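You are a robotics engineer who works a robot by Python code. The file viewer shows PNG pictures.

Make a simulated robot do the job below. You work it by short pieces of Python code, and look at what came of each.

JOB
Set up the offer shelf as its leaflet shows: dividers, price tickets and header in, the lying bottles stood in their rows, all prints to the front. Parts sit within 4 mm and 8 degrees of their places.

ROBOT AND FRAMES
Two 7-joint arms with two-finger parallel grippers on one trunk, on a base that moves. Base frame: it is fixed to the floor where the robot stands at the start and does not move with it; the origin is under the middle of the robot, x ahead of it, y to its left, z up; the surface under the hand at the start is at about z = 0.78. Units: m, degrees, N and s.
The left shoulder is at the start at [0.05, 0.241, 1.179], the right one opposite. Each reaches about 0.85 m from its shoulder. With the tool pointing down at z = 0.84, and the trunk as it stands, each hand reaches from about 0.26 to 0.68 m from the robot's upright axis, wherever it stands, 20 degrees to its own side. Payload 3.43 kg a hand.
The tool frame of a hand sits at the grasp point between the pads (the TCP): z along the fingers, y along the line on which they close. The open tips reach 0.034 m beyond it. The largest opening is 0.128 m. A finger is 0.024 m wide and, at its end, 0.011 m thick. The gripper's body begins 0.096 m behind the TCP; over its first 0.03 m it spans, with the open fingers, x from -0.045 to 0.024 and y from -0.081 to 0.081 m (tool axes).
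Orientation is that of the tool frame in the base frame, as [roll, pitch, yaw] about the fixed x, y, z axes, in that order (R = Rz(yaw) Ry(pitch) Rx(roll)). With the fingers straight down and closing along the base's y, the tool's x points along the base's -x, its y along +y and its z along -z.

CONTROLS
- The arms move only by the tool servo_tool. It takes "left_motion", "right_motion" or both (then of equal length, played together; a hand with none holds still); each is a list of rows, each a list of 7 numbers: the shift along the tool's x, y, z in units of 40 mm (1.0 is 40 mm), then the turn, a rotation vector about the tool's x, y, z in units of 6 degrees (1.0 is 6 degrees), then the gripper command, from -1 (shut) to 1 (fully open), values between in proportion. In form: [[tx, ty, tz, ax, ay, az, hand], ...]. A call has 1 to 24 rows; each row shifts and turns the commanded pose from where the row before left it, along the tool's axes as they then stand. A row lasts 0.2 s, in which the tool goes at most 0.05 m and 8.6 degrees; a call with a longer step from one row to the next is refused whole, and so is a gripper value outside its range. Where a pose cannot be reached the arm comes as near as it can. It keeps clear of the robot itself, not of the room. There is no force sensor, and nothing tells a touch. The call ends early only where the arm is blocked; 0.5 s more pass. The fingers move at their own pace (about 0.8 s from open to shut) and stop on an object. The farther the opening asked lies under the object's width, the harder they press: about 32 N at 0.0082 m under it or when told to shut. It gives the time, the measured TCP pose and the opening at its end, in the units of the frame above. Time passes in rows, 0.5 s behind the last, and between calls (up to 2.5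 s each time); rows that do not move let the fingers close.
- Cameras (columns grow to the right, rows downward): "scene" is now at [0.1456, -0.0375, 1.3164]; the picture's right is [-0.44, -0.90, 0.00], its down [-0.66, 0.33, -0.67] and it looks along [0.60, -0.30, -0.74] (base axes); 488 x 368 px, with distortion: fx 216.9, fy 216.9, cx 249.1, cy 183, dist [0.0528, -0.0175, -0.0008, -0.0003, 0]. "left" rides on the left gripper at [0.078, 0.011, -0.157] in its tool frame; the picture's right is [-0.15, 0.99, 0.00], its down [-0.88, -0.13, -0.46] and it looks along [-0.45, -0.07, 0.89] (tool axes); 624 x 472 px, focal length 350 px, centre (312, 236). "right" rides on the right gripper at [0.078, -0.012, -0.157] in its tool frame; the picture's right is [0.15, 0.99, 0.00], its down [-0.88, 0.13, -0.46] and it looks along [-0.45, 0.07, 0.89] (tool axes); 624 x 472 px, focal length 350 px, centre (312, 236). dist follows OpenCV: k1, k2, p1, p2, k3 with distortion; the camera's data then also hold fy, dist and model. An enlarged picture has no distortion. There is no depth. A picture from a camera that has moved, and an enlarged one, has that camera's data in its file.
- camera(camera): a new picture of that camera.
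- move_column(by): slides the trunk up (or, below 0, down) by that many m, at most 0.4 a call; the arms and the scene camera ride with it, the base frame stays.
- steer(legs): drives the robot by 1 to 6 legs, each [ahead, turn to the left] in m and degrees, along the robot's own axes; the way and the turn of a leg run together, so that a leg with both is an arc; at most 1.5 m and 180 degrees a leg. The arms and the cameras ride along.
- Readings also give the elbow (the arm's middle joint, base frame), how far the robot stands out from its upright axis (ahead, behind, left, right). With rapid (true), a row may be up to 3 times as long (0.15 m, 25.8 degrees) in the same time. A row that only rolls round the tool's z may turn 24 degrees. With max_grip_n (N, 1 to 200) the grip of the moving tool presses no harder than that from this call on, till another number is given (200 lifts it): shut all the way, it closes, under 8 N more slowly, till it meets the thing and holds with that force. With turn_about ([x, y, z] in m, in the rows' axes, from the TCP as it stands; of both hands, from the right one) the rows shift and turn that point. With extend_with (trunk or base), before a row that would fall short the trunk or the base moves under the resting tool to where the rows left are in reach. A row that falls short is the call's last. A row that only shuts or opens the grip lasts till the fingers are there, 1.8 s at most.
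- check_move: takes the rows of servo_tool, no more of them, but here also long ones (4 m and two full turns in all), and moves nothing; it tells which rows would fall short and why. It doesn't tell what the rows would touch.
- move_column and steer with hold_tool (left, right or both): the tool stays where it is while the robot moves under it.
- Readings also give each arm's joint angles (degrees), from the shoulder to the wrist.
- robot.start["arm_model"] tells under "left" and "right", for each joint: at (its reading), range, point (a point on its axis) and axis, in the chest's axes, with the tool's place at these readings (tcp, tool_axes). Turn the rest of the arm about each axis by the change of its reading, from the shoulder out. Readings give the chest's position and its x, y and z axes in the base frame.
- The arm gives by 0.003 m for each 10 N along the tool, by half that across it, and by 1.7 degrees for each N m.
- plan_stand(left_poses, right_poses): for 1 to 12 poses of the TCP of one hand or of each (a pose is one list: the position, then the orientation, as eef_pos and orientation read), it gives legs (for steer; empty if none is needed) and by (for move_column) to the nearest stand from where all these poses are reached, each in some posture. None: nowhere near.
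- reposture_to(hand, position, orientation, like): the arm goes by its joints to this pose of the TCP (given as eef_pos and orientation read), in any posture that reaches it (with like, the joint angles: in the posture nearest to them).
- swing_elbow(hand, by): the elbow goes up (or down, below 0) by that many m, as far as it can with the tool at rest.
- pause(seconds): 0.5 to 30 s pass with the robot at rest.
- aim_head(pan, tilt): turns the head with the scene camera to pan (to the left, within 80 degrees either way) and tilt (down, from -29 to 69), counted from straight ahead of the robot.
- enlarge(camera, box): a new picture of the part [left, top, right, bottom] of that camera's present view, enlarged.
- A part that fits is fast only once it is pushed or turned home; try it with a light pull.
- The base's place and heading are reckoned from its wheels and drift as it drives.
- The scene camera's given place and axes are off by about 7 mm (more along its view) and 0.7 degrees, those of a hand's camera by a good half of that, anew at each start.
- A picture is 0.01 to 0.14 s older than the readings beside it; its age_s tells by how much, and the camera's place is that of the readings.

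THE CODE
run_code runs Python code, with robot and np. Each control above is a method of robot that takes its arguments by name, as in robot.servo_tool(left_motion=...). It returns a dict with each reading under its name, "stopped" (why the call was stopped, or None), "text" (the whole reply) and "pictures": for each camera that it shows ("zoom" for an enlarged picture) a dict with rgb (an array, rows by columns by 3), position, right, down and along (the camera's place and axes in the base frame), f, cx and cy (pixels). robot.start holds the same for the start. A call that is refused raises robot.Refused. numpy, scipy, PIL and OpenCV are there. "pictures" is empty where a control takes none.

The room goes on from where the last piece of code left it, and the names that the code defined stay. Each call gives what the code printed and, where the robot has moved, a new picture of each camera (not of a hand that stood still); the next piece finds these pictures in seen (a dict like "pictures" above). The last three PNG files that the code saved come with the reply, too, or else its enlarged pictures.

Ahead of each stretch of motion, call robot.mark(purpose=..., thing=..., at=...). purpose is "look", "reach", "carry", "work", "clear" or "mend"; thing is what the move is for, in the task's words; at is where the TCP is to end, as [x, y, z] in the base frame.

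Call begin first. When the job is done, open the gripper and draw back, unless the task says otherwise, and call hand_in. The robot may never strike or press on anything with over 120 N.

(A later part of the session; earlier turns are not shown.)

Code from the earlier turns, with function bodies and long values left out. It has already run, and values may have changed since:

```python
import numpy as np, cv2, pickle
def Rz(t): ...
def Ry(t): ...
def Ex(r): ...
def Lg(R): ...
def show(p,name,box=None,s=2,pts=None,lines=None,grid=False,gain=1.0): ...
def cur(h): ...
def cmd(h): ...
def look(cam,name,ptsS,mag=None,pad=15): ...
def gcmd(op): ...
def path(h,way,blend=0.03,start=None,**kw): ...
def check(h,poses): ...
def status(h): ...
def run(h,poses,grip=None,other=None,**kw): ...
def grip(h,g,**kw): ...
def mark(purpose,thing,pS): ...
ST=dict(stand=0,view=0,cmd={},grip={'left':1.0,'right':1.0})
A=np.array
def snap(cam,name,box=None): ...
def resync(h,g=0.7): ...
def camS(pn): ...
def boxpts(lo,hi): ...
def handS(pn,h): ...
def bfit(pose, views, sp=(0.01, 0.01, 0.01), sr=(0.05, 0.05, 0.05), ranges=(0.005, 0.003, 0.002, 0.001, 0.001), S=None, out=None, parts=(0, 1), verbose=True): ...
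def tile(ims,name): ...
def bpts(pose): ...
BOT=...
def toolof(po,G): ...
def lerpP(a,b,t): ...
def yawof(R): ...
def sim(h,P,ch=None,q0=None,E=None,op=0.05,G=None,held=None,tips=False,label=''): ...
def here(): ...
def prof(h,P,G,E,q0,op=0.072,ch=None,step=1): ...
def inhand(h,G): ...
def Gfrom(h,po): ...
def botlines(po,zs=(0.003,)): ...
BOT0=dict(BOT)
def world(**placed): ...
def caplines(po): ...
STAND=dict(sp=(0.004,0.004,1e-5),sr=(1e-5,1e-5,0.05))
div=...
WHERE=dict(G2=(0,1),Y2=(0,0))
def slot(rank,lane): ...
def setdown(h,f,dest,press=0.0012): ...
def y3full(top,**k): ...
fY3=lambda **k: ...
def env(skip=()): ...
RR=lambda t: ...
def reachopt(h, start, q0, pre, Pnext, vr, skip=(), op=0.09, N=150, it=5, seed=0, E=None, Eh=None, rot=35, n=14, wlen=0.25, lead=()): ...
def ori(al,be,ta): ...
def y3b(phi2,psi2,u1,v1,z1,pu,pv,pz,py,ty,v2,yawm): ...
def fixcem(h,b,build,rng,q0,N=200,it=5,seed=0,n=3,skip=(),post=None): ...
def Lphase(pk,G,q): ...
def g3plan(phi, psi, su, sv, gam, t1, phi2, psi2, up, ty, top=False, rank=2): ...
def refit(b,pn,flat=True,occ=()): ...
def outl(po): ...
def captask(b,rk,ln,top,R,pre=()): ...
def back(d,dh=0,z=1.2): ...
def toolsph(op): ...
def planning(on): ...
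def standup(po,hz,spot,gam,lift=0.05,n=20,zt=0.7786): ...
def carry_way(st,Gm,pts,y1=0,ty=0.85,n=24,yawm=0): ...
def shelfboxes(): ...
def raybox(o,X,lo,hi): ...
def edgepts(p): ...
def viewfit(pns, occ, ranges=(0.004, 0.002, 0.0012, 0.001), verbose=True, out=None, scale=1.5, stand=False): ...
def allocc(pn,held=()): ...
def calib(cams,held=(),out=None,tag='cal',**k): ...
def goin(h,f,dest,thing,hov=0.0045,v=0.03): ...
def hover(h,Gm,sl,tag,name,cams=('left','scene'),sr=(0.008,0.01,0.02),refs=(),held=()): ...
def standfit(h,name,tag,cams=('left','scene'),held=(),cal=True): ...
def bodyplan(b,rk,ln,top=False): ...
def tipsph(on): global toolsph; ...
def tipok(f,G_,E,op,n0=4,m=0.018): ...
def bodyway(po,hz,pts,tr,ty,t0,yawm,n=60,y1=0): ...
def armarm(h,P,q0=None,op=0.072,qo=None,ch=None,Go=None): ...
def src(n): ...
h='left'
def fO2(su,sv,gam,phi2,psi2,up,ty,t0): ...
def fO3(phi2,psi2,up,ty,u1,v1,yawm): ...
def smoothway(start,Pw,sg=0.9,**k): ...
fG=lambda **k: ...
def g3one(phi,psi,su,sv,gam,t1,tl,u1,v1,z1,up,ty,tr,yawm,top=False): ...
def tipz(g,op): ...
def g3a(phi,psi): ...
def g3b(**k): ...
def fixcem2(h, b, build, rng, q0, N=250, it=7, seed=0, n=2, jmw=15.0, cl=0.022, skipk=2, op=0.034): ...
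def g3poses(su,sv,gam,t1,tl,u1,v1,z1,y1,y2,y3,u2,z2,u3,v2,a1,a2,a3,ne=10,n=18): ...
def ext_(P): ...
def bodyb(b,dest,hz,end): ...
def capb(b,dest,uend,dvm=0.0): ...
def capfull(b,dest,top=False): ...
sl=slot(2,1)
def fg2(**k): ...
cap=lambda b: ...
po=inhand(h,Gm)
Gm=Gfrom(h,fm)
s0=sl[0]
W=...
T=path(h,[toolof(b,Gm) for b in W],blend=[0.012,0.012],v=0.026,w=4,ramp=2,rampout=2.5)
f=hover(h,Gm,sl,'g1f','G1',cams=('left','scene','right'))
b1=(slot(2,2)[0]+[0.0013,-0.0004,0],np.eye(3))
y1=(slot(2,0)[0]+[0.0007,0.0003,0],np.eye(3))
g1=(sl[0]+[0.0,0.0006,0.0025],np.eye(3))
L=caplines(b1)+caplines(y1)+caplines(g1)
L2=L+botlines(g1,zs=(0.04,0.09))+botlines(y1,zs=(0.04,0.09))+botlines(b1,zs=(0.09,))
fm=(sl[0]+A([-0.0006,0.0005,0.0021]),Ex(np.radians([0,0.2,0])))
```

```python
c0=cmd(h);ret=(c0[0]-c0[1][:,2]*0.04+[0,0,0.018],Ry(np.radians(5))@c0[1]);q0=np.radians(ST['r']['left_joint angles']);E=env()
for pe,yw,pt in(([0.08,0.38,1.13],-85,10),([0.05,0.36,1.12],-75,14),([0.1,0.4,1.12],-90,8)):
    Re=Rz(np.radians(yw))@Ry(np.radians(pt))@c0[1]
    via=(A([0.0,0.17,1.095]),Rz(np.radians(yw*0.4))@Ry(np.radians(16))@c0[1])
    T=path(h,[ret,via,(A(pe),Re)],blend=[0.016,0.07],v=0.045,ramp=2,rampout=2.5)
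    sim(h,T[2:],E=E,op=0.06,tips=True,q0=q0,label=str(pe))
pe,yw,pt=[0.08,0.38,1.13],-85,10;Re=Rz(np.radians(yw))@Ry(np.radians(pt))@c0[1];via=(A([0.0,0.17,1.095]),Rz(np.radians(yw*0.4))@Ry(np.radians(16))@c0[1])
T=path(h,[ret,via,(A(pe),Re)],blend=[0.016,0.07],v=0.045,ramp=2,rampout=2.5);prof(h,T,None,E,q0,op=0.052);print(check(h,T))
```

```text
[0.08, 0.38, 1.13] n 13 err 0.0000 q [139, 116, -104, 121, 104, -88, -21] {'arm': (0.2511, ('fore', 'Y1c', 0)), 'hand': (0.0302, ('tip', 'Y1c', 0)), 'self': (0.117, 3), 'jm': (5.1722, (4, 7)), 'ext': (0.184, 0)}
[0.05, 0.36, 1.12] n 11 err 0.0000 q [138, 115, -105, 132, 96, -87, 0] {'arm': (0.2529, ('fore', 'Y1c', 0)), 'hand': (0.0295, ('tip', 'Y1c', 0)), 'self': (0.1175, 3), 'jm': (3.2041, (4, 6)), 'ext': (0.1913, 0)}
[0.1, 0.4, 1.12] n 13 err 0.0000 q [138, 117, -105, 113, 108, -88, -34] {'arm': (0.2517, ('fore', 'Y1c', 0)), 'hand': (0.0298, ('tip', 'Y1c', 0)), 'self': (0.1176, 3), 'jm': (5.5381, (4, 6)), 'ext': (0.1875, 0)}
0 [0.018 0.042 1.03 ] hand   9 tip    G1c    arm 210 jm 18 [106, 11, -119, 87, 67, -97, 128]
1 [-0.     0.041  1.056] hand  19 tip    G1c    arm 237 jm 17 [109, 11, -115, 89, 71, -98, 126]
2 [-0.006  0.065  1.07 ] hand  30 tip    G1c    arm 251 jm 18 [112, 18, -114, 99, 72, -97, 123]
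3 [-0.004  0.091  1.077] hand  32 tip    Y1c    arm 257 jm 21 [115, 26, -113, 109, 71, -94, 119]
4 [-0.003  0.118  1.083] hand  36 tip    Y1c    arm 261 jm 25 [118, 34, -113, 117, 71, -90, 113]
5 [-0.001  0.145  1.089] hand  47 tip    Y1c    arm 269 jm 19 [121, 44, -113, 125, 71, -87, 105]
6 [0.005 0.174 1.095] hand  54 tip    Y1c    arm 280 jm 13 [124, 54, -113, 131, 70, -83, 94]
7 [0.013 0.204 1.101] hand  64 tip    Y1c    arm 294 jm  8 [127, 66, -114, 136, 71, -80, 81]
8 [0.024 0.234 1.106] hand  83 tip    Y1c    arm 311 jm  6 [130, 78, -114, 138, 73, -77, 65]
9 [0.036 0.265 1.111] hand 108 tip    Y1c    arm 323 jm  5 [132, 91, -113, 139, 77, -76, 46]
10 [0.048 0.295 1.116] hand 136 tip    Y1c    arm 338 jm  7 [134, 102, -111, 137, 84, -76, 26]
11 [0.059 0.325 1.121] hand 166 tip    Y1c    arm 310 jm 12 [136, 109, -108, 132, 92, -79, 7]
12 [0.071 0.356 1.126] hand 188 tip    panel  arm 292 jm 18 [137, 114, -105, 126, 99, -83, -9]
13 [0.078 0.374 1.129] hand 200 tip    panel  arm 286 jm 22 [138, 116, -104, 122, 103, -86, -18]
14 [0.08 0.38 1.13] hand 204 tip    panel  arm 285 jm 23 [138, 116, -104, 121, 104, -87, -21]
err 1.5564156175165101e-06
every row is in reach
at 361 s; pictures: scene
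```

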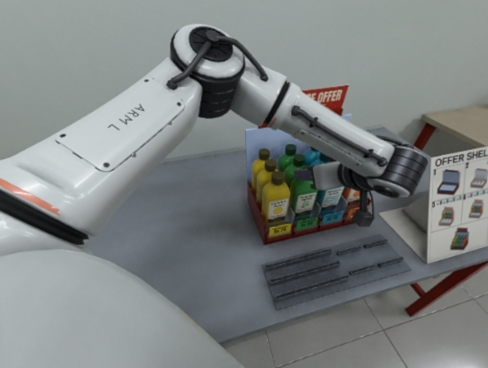

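```python
via=(A([0.025,0.17,1.115]),Rz(np.radians(yw*0.4))@Ry(np.radians(16))@c0[1])
T=path(h,[ret,via,(A(pe),Re)],blend=[0.016,0.07],v=0.045,ramp=2,rampout=2.5);sim(h,T[2:],E=E,op=0.052,tips=True,q0=q0);sim(h,T[7:],E=E,op=0.128,tips=True,q0=q0)
mark('clear','green bottle',A(pe))
run(h,T,[gcmd(0.052)]*7+[1]*(len(T)-7),other=('right',[cmd('right')],1));status('right')
calib(['scene','right','left'],out='c')
order=['Y2','G2','B3','O3','Y3','G3','B2','O2','Y1','G1','B1','O1']
for c in('scene','right','left'):
    look(c,'fin'+c[0],np.vstack([bpts(BOT[n]) for n in order]),pad=6)
L=[l for n in order for l in botlines(slot(*WHERE[n]),zs=())]
show('fins','a',s=3,gain=1.4,lines=L);show('finl','b',s=2.4,gain=1.5,lines=L)
```

```text
n 13 err 0.0000 q [139, 116, -104, 121, 104, -88, -21] {'arm': (0.2521, ('fore', 'Y1c', 0)), 'hand': (0.0305, ('tip', 'G1c', 0)), 'self': (0.1348, 3), 'jm': (8.3164, (4, 7)), 'ext': (0.1828, 0)}
 n 8 err 0.0000 q [146, 117, -109, 121, 102, -91, -20] {'arm': (0.269, ('upper', 'table', 7)), 'hand': (0.0739, ('tip', 'Y1c', 0)), 'self': (0.1631, 0), 'jm': (8.316, (4, 2)), 'ext': (0.2741, 7)}
left t=363.9 S [0.0783 0.3805 1.1321] err mm [-1.7  0.5  2.1] deg [ 0.14 -0.4   0.05] open 0.1278 q [137.0, 115.6, -102.7, 121.4, 104.5, -86.8, -20.4] elbow [-0.08  0.73  1.13] chest [0.1215, 0.1252, 1.2211]
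right t=363.9 S [-0.2725 -0.1842  1.2099] err mm [-1.5  0.2 -0.8] deg [ 0.05 -0.08 -0.1 ] open 0.1279 q [104.7, 44.7, -87.1, 63.7, 136.0, -83.3, -60.3] elbow [-0.65 -0.11  1.28] chest [0.1215, 0.1252, 1.2211]
viewfit ['cals'] n [224] med 0.13 [-0.5 -0.6  0.9  0.3 -0.  -0.1]
viewfit ['calr'] n [197] med 0.08 [ 0.2  0.3  0.6 -1.1  1.5 -1. ]
viewfit ['call'] n [143] med 0.16 [ 0.2  1.5 -0.3 -1.7 -0.2  1.3]
at 364 s; pictures: scene, right, left, e.png, a.png, b.png
```

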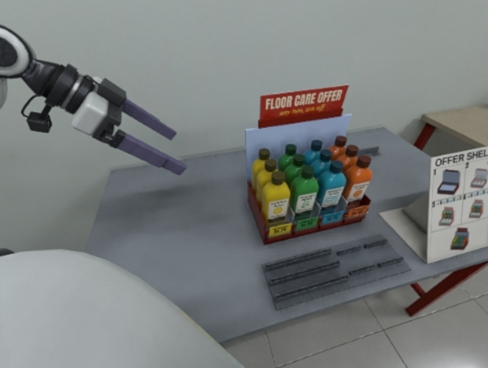

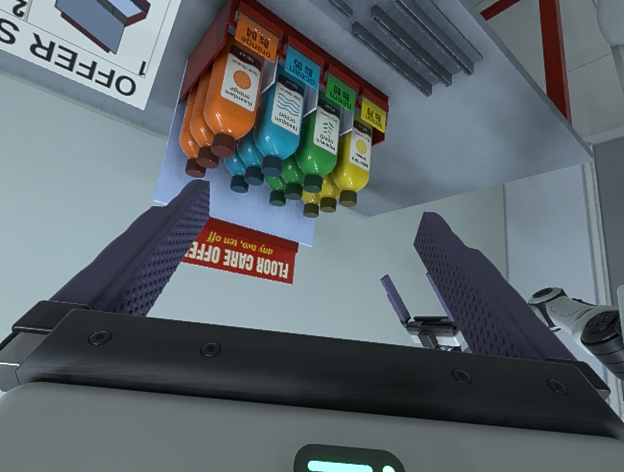

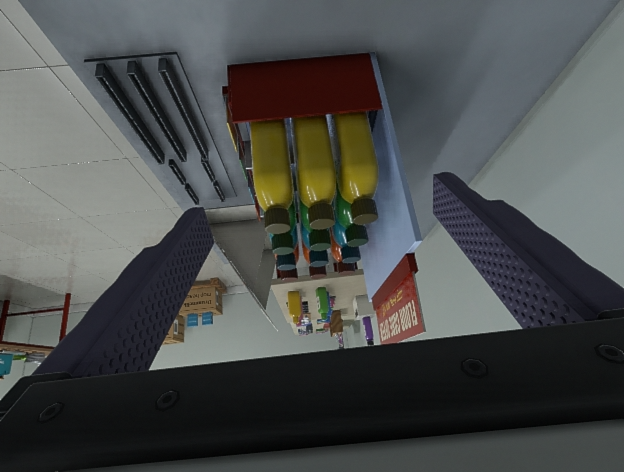

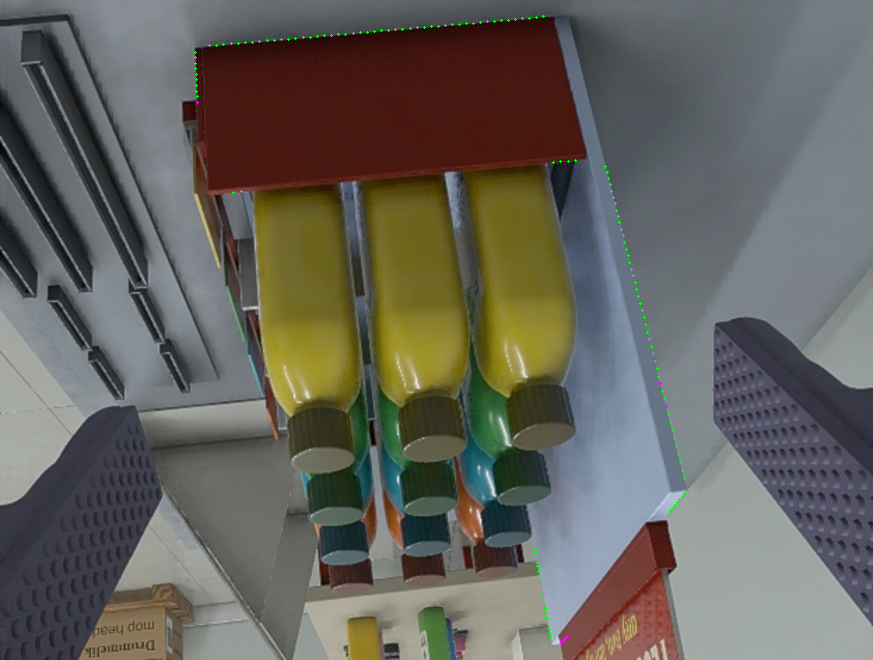

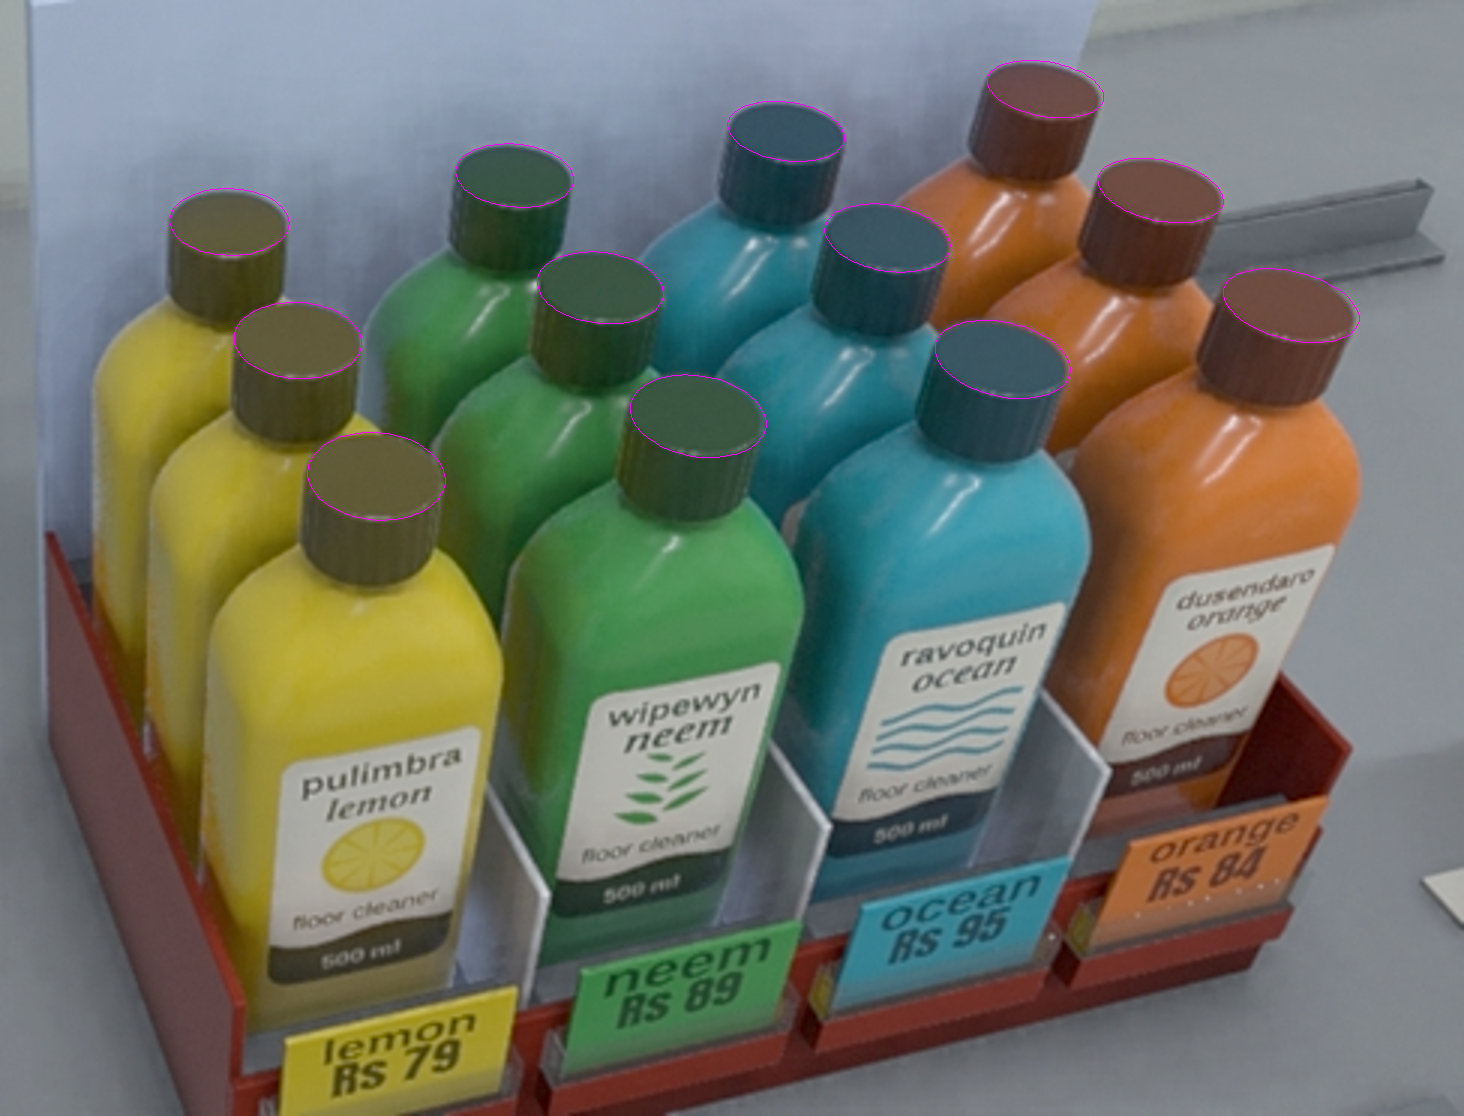

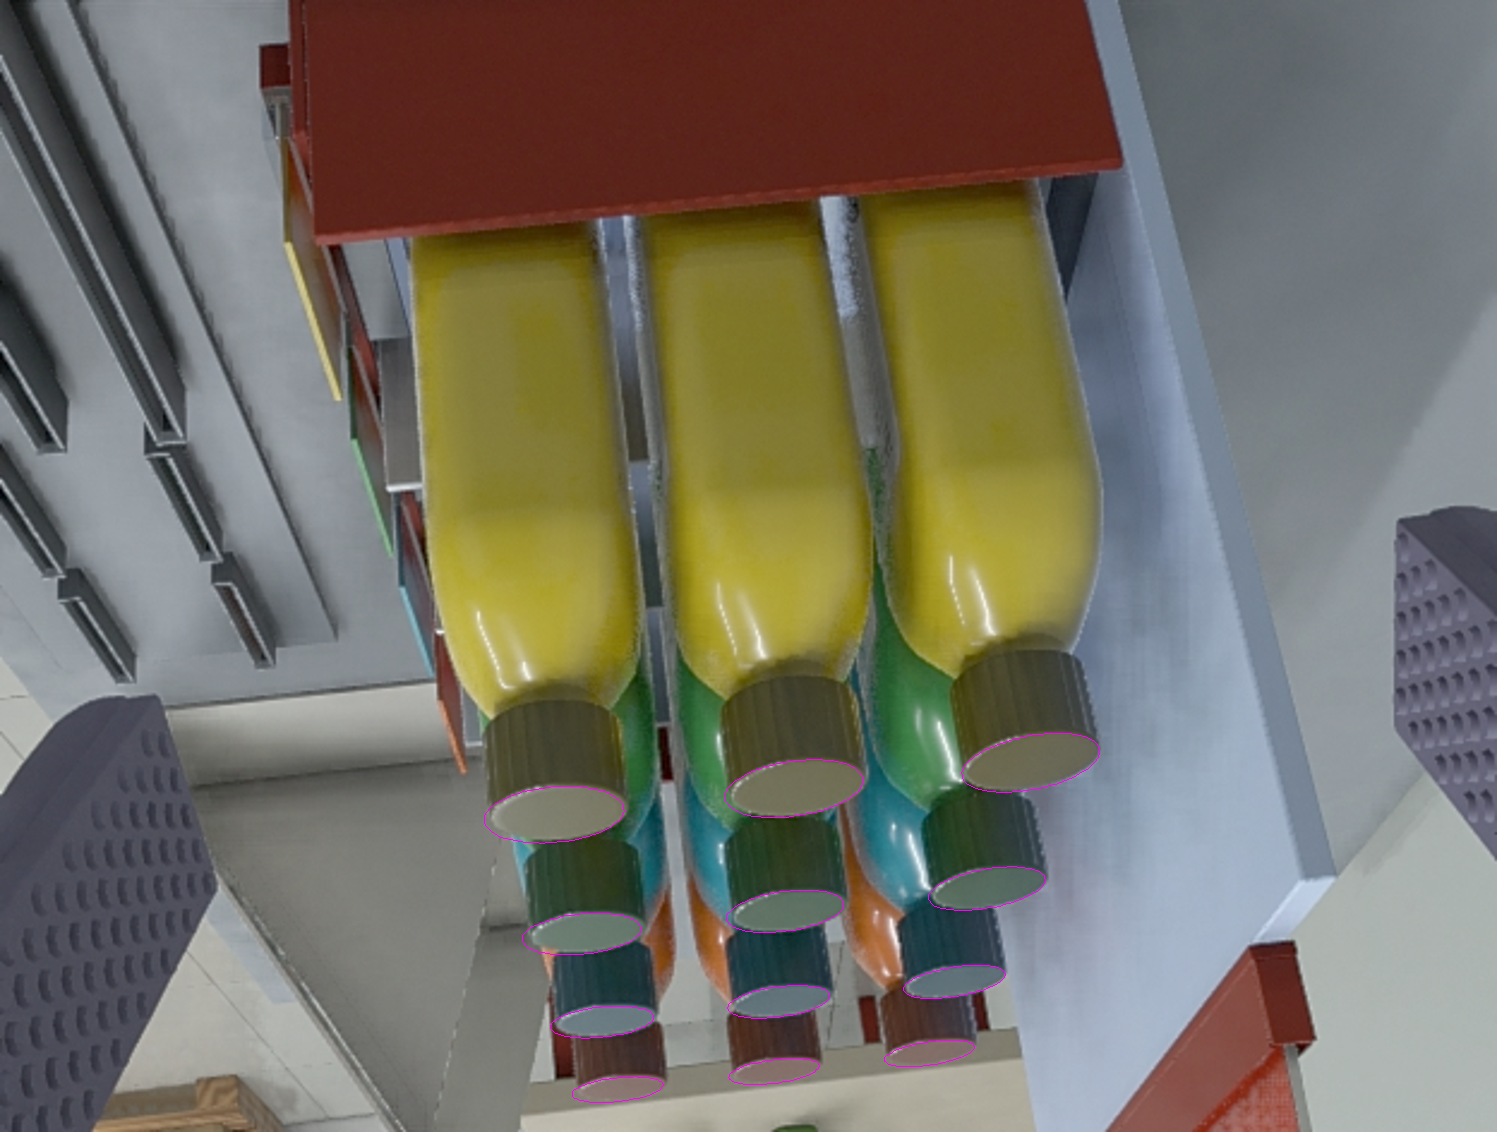

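```python
for n in order:
    s_=slot(*WHERE[n]);V={}
    for c in('fins','finr','finl'):
        cp=camS(c)['position'];me=s_[0]+[0,0,0.19]
        V[c]=handS(c,'left')+handS(c,'right')+div+[bpts(b) for k,b in BOT.items() if k!=n and np.linalg.norm(b[0]+[0,0,0.19]-cp)<np.linalg.norm(me-cp)]
    try:
        ff=bfit(s_,V,ranges=(0.003,0.002,0.001,0.001),verbose=False,**STAND);print(n,WHERE[n],((ff[0]-s_[0])*1000)[:2].round(1),'yaw',round(yawof(ff[1]),1),'sd',(bfit.sd[:2]*1000).round(1))
    except Exception as e: print(n,'n/a')
tk=boxpts([-0.012,-0.175,0.80],[0.01,0.175,0.9])
look('scene','tks',tk,pad=3);look('right','tkr',tk,pad=3)
tile([show('tks',None,s=1.9,gain=1.5),show('tkr',None,s=1.5,gain=1.5).rotate(180)],'a')
hd=boxpts([0.2,-0.175,1.05],[0.21,0.175,1.17]);look('scene','hds',hd,pad=3);look('left','hdl',hd,pad=5)
tile([show('hds',None,s=1.9,gain=1.3),show('hdl',None,s=1.5,gain=1.3).rotate(180)],'b')
snap('scene','lf',[415,140,488,270]);show('lf','c',s=2.5,gain=1.2)
```

```text
Y2 (0, 0) [0.1 0.5] yaw -1.3 sd [0.4 0.3]
G2 (0, 1) [0.7 0.1] yaw 0.1 sd [0.4 0.4]
B3 (0, 2) [ 0.4 -0.6] yaw -0.0 sd [0.4 0.4]
O3 (0, 3) [0.6 0.4] yaw -0.6 sd [0.5 0.3]
Y3 (1, 0) [ 1.2 -0. ] yaw 0.3 sd [0.5 0.4]
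G3 (1, 1) [ 1.7 -0.9] yaw 0.0 sd [0.4 0.4]
B2 (1, 2) [ 1.  -0.9] yaw -0.5 sd [0.4 0.4]
O2 (1, 3) [ 1.2 -0.8] yaw -0.8 sd [0.4 0.3]
Y1 (2, 0) [0.9 0.6] yaw 1.5 sd [0.4 0.4]
G1 (2, 1) [ 1.7 -0.1] yaw 0.2 sd [0.4 0.4]
B1 (2, 2) [ 1.5 -0.4] yaw -0.1 sd [0.3 0.4]
O1 (2, 3) [ 1.3 -0.2] yaw -1.7 sd [0.3 0.2]
at 364 s; pictures: a.png, b.png, c.png
```

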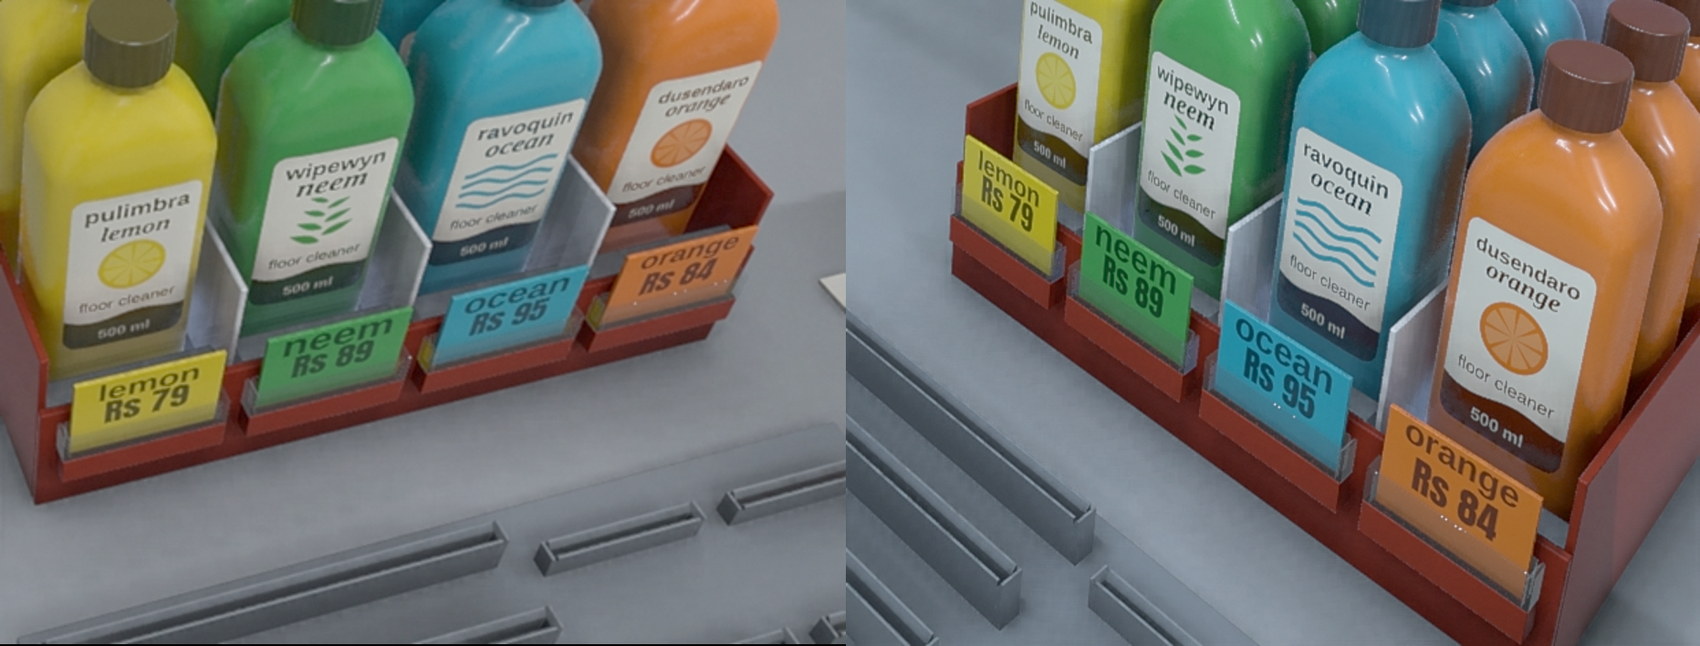

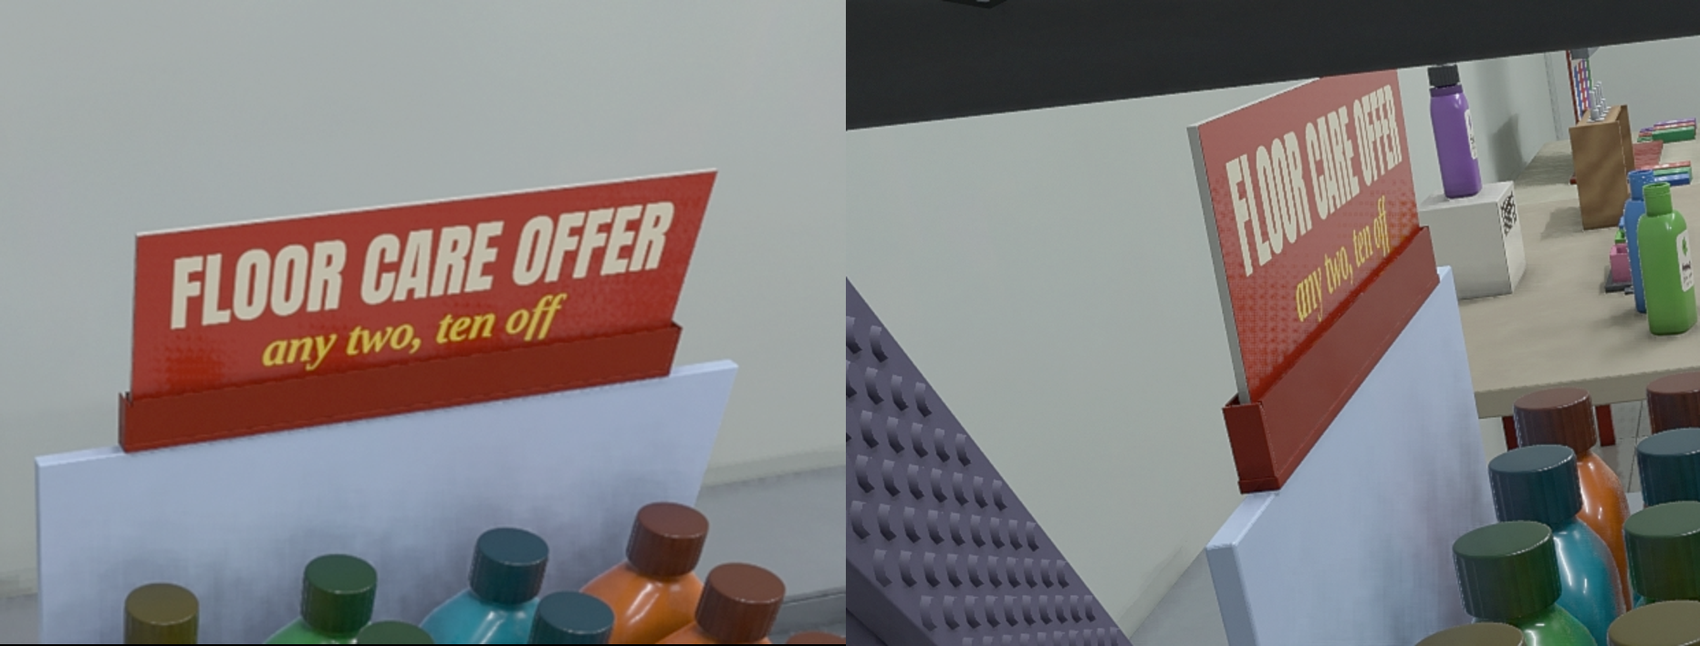

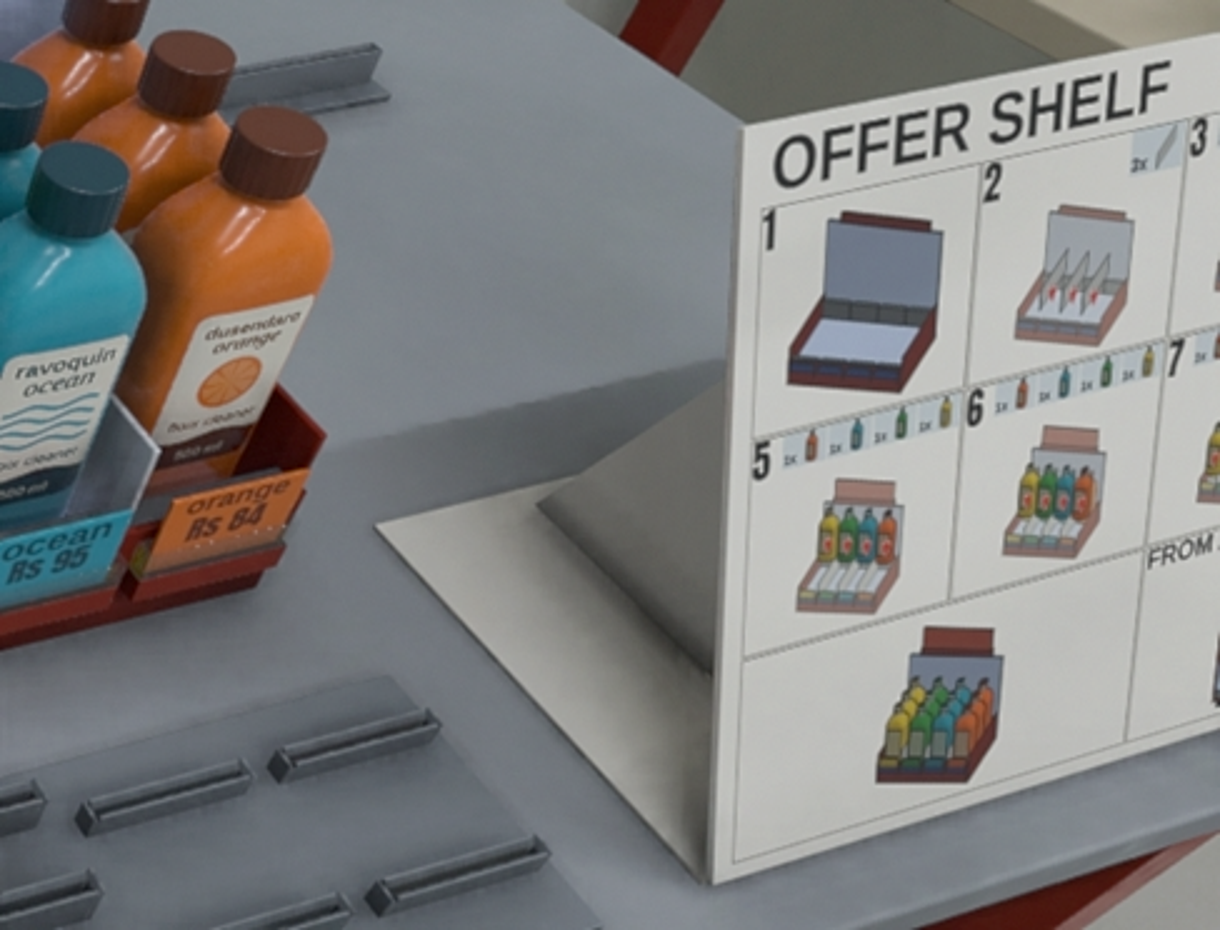

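Request:
hand_in()

```text
Handed in.
```

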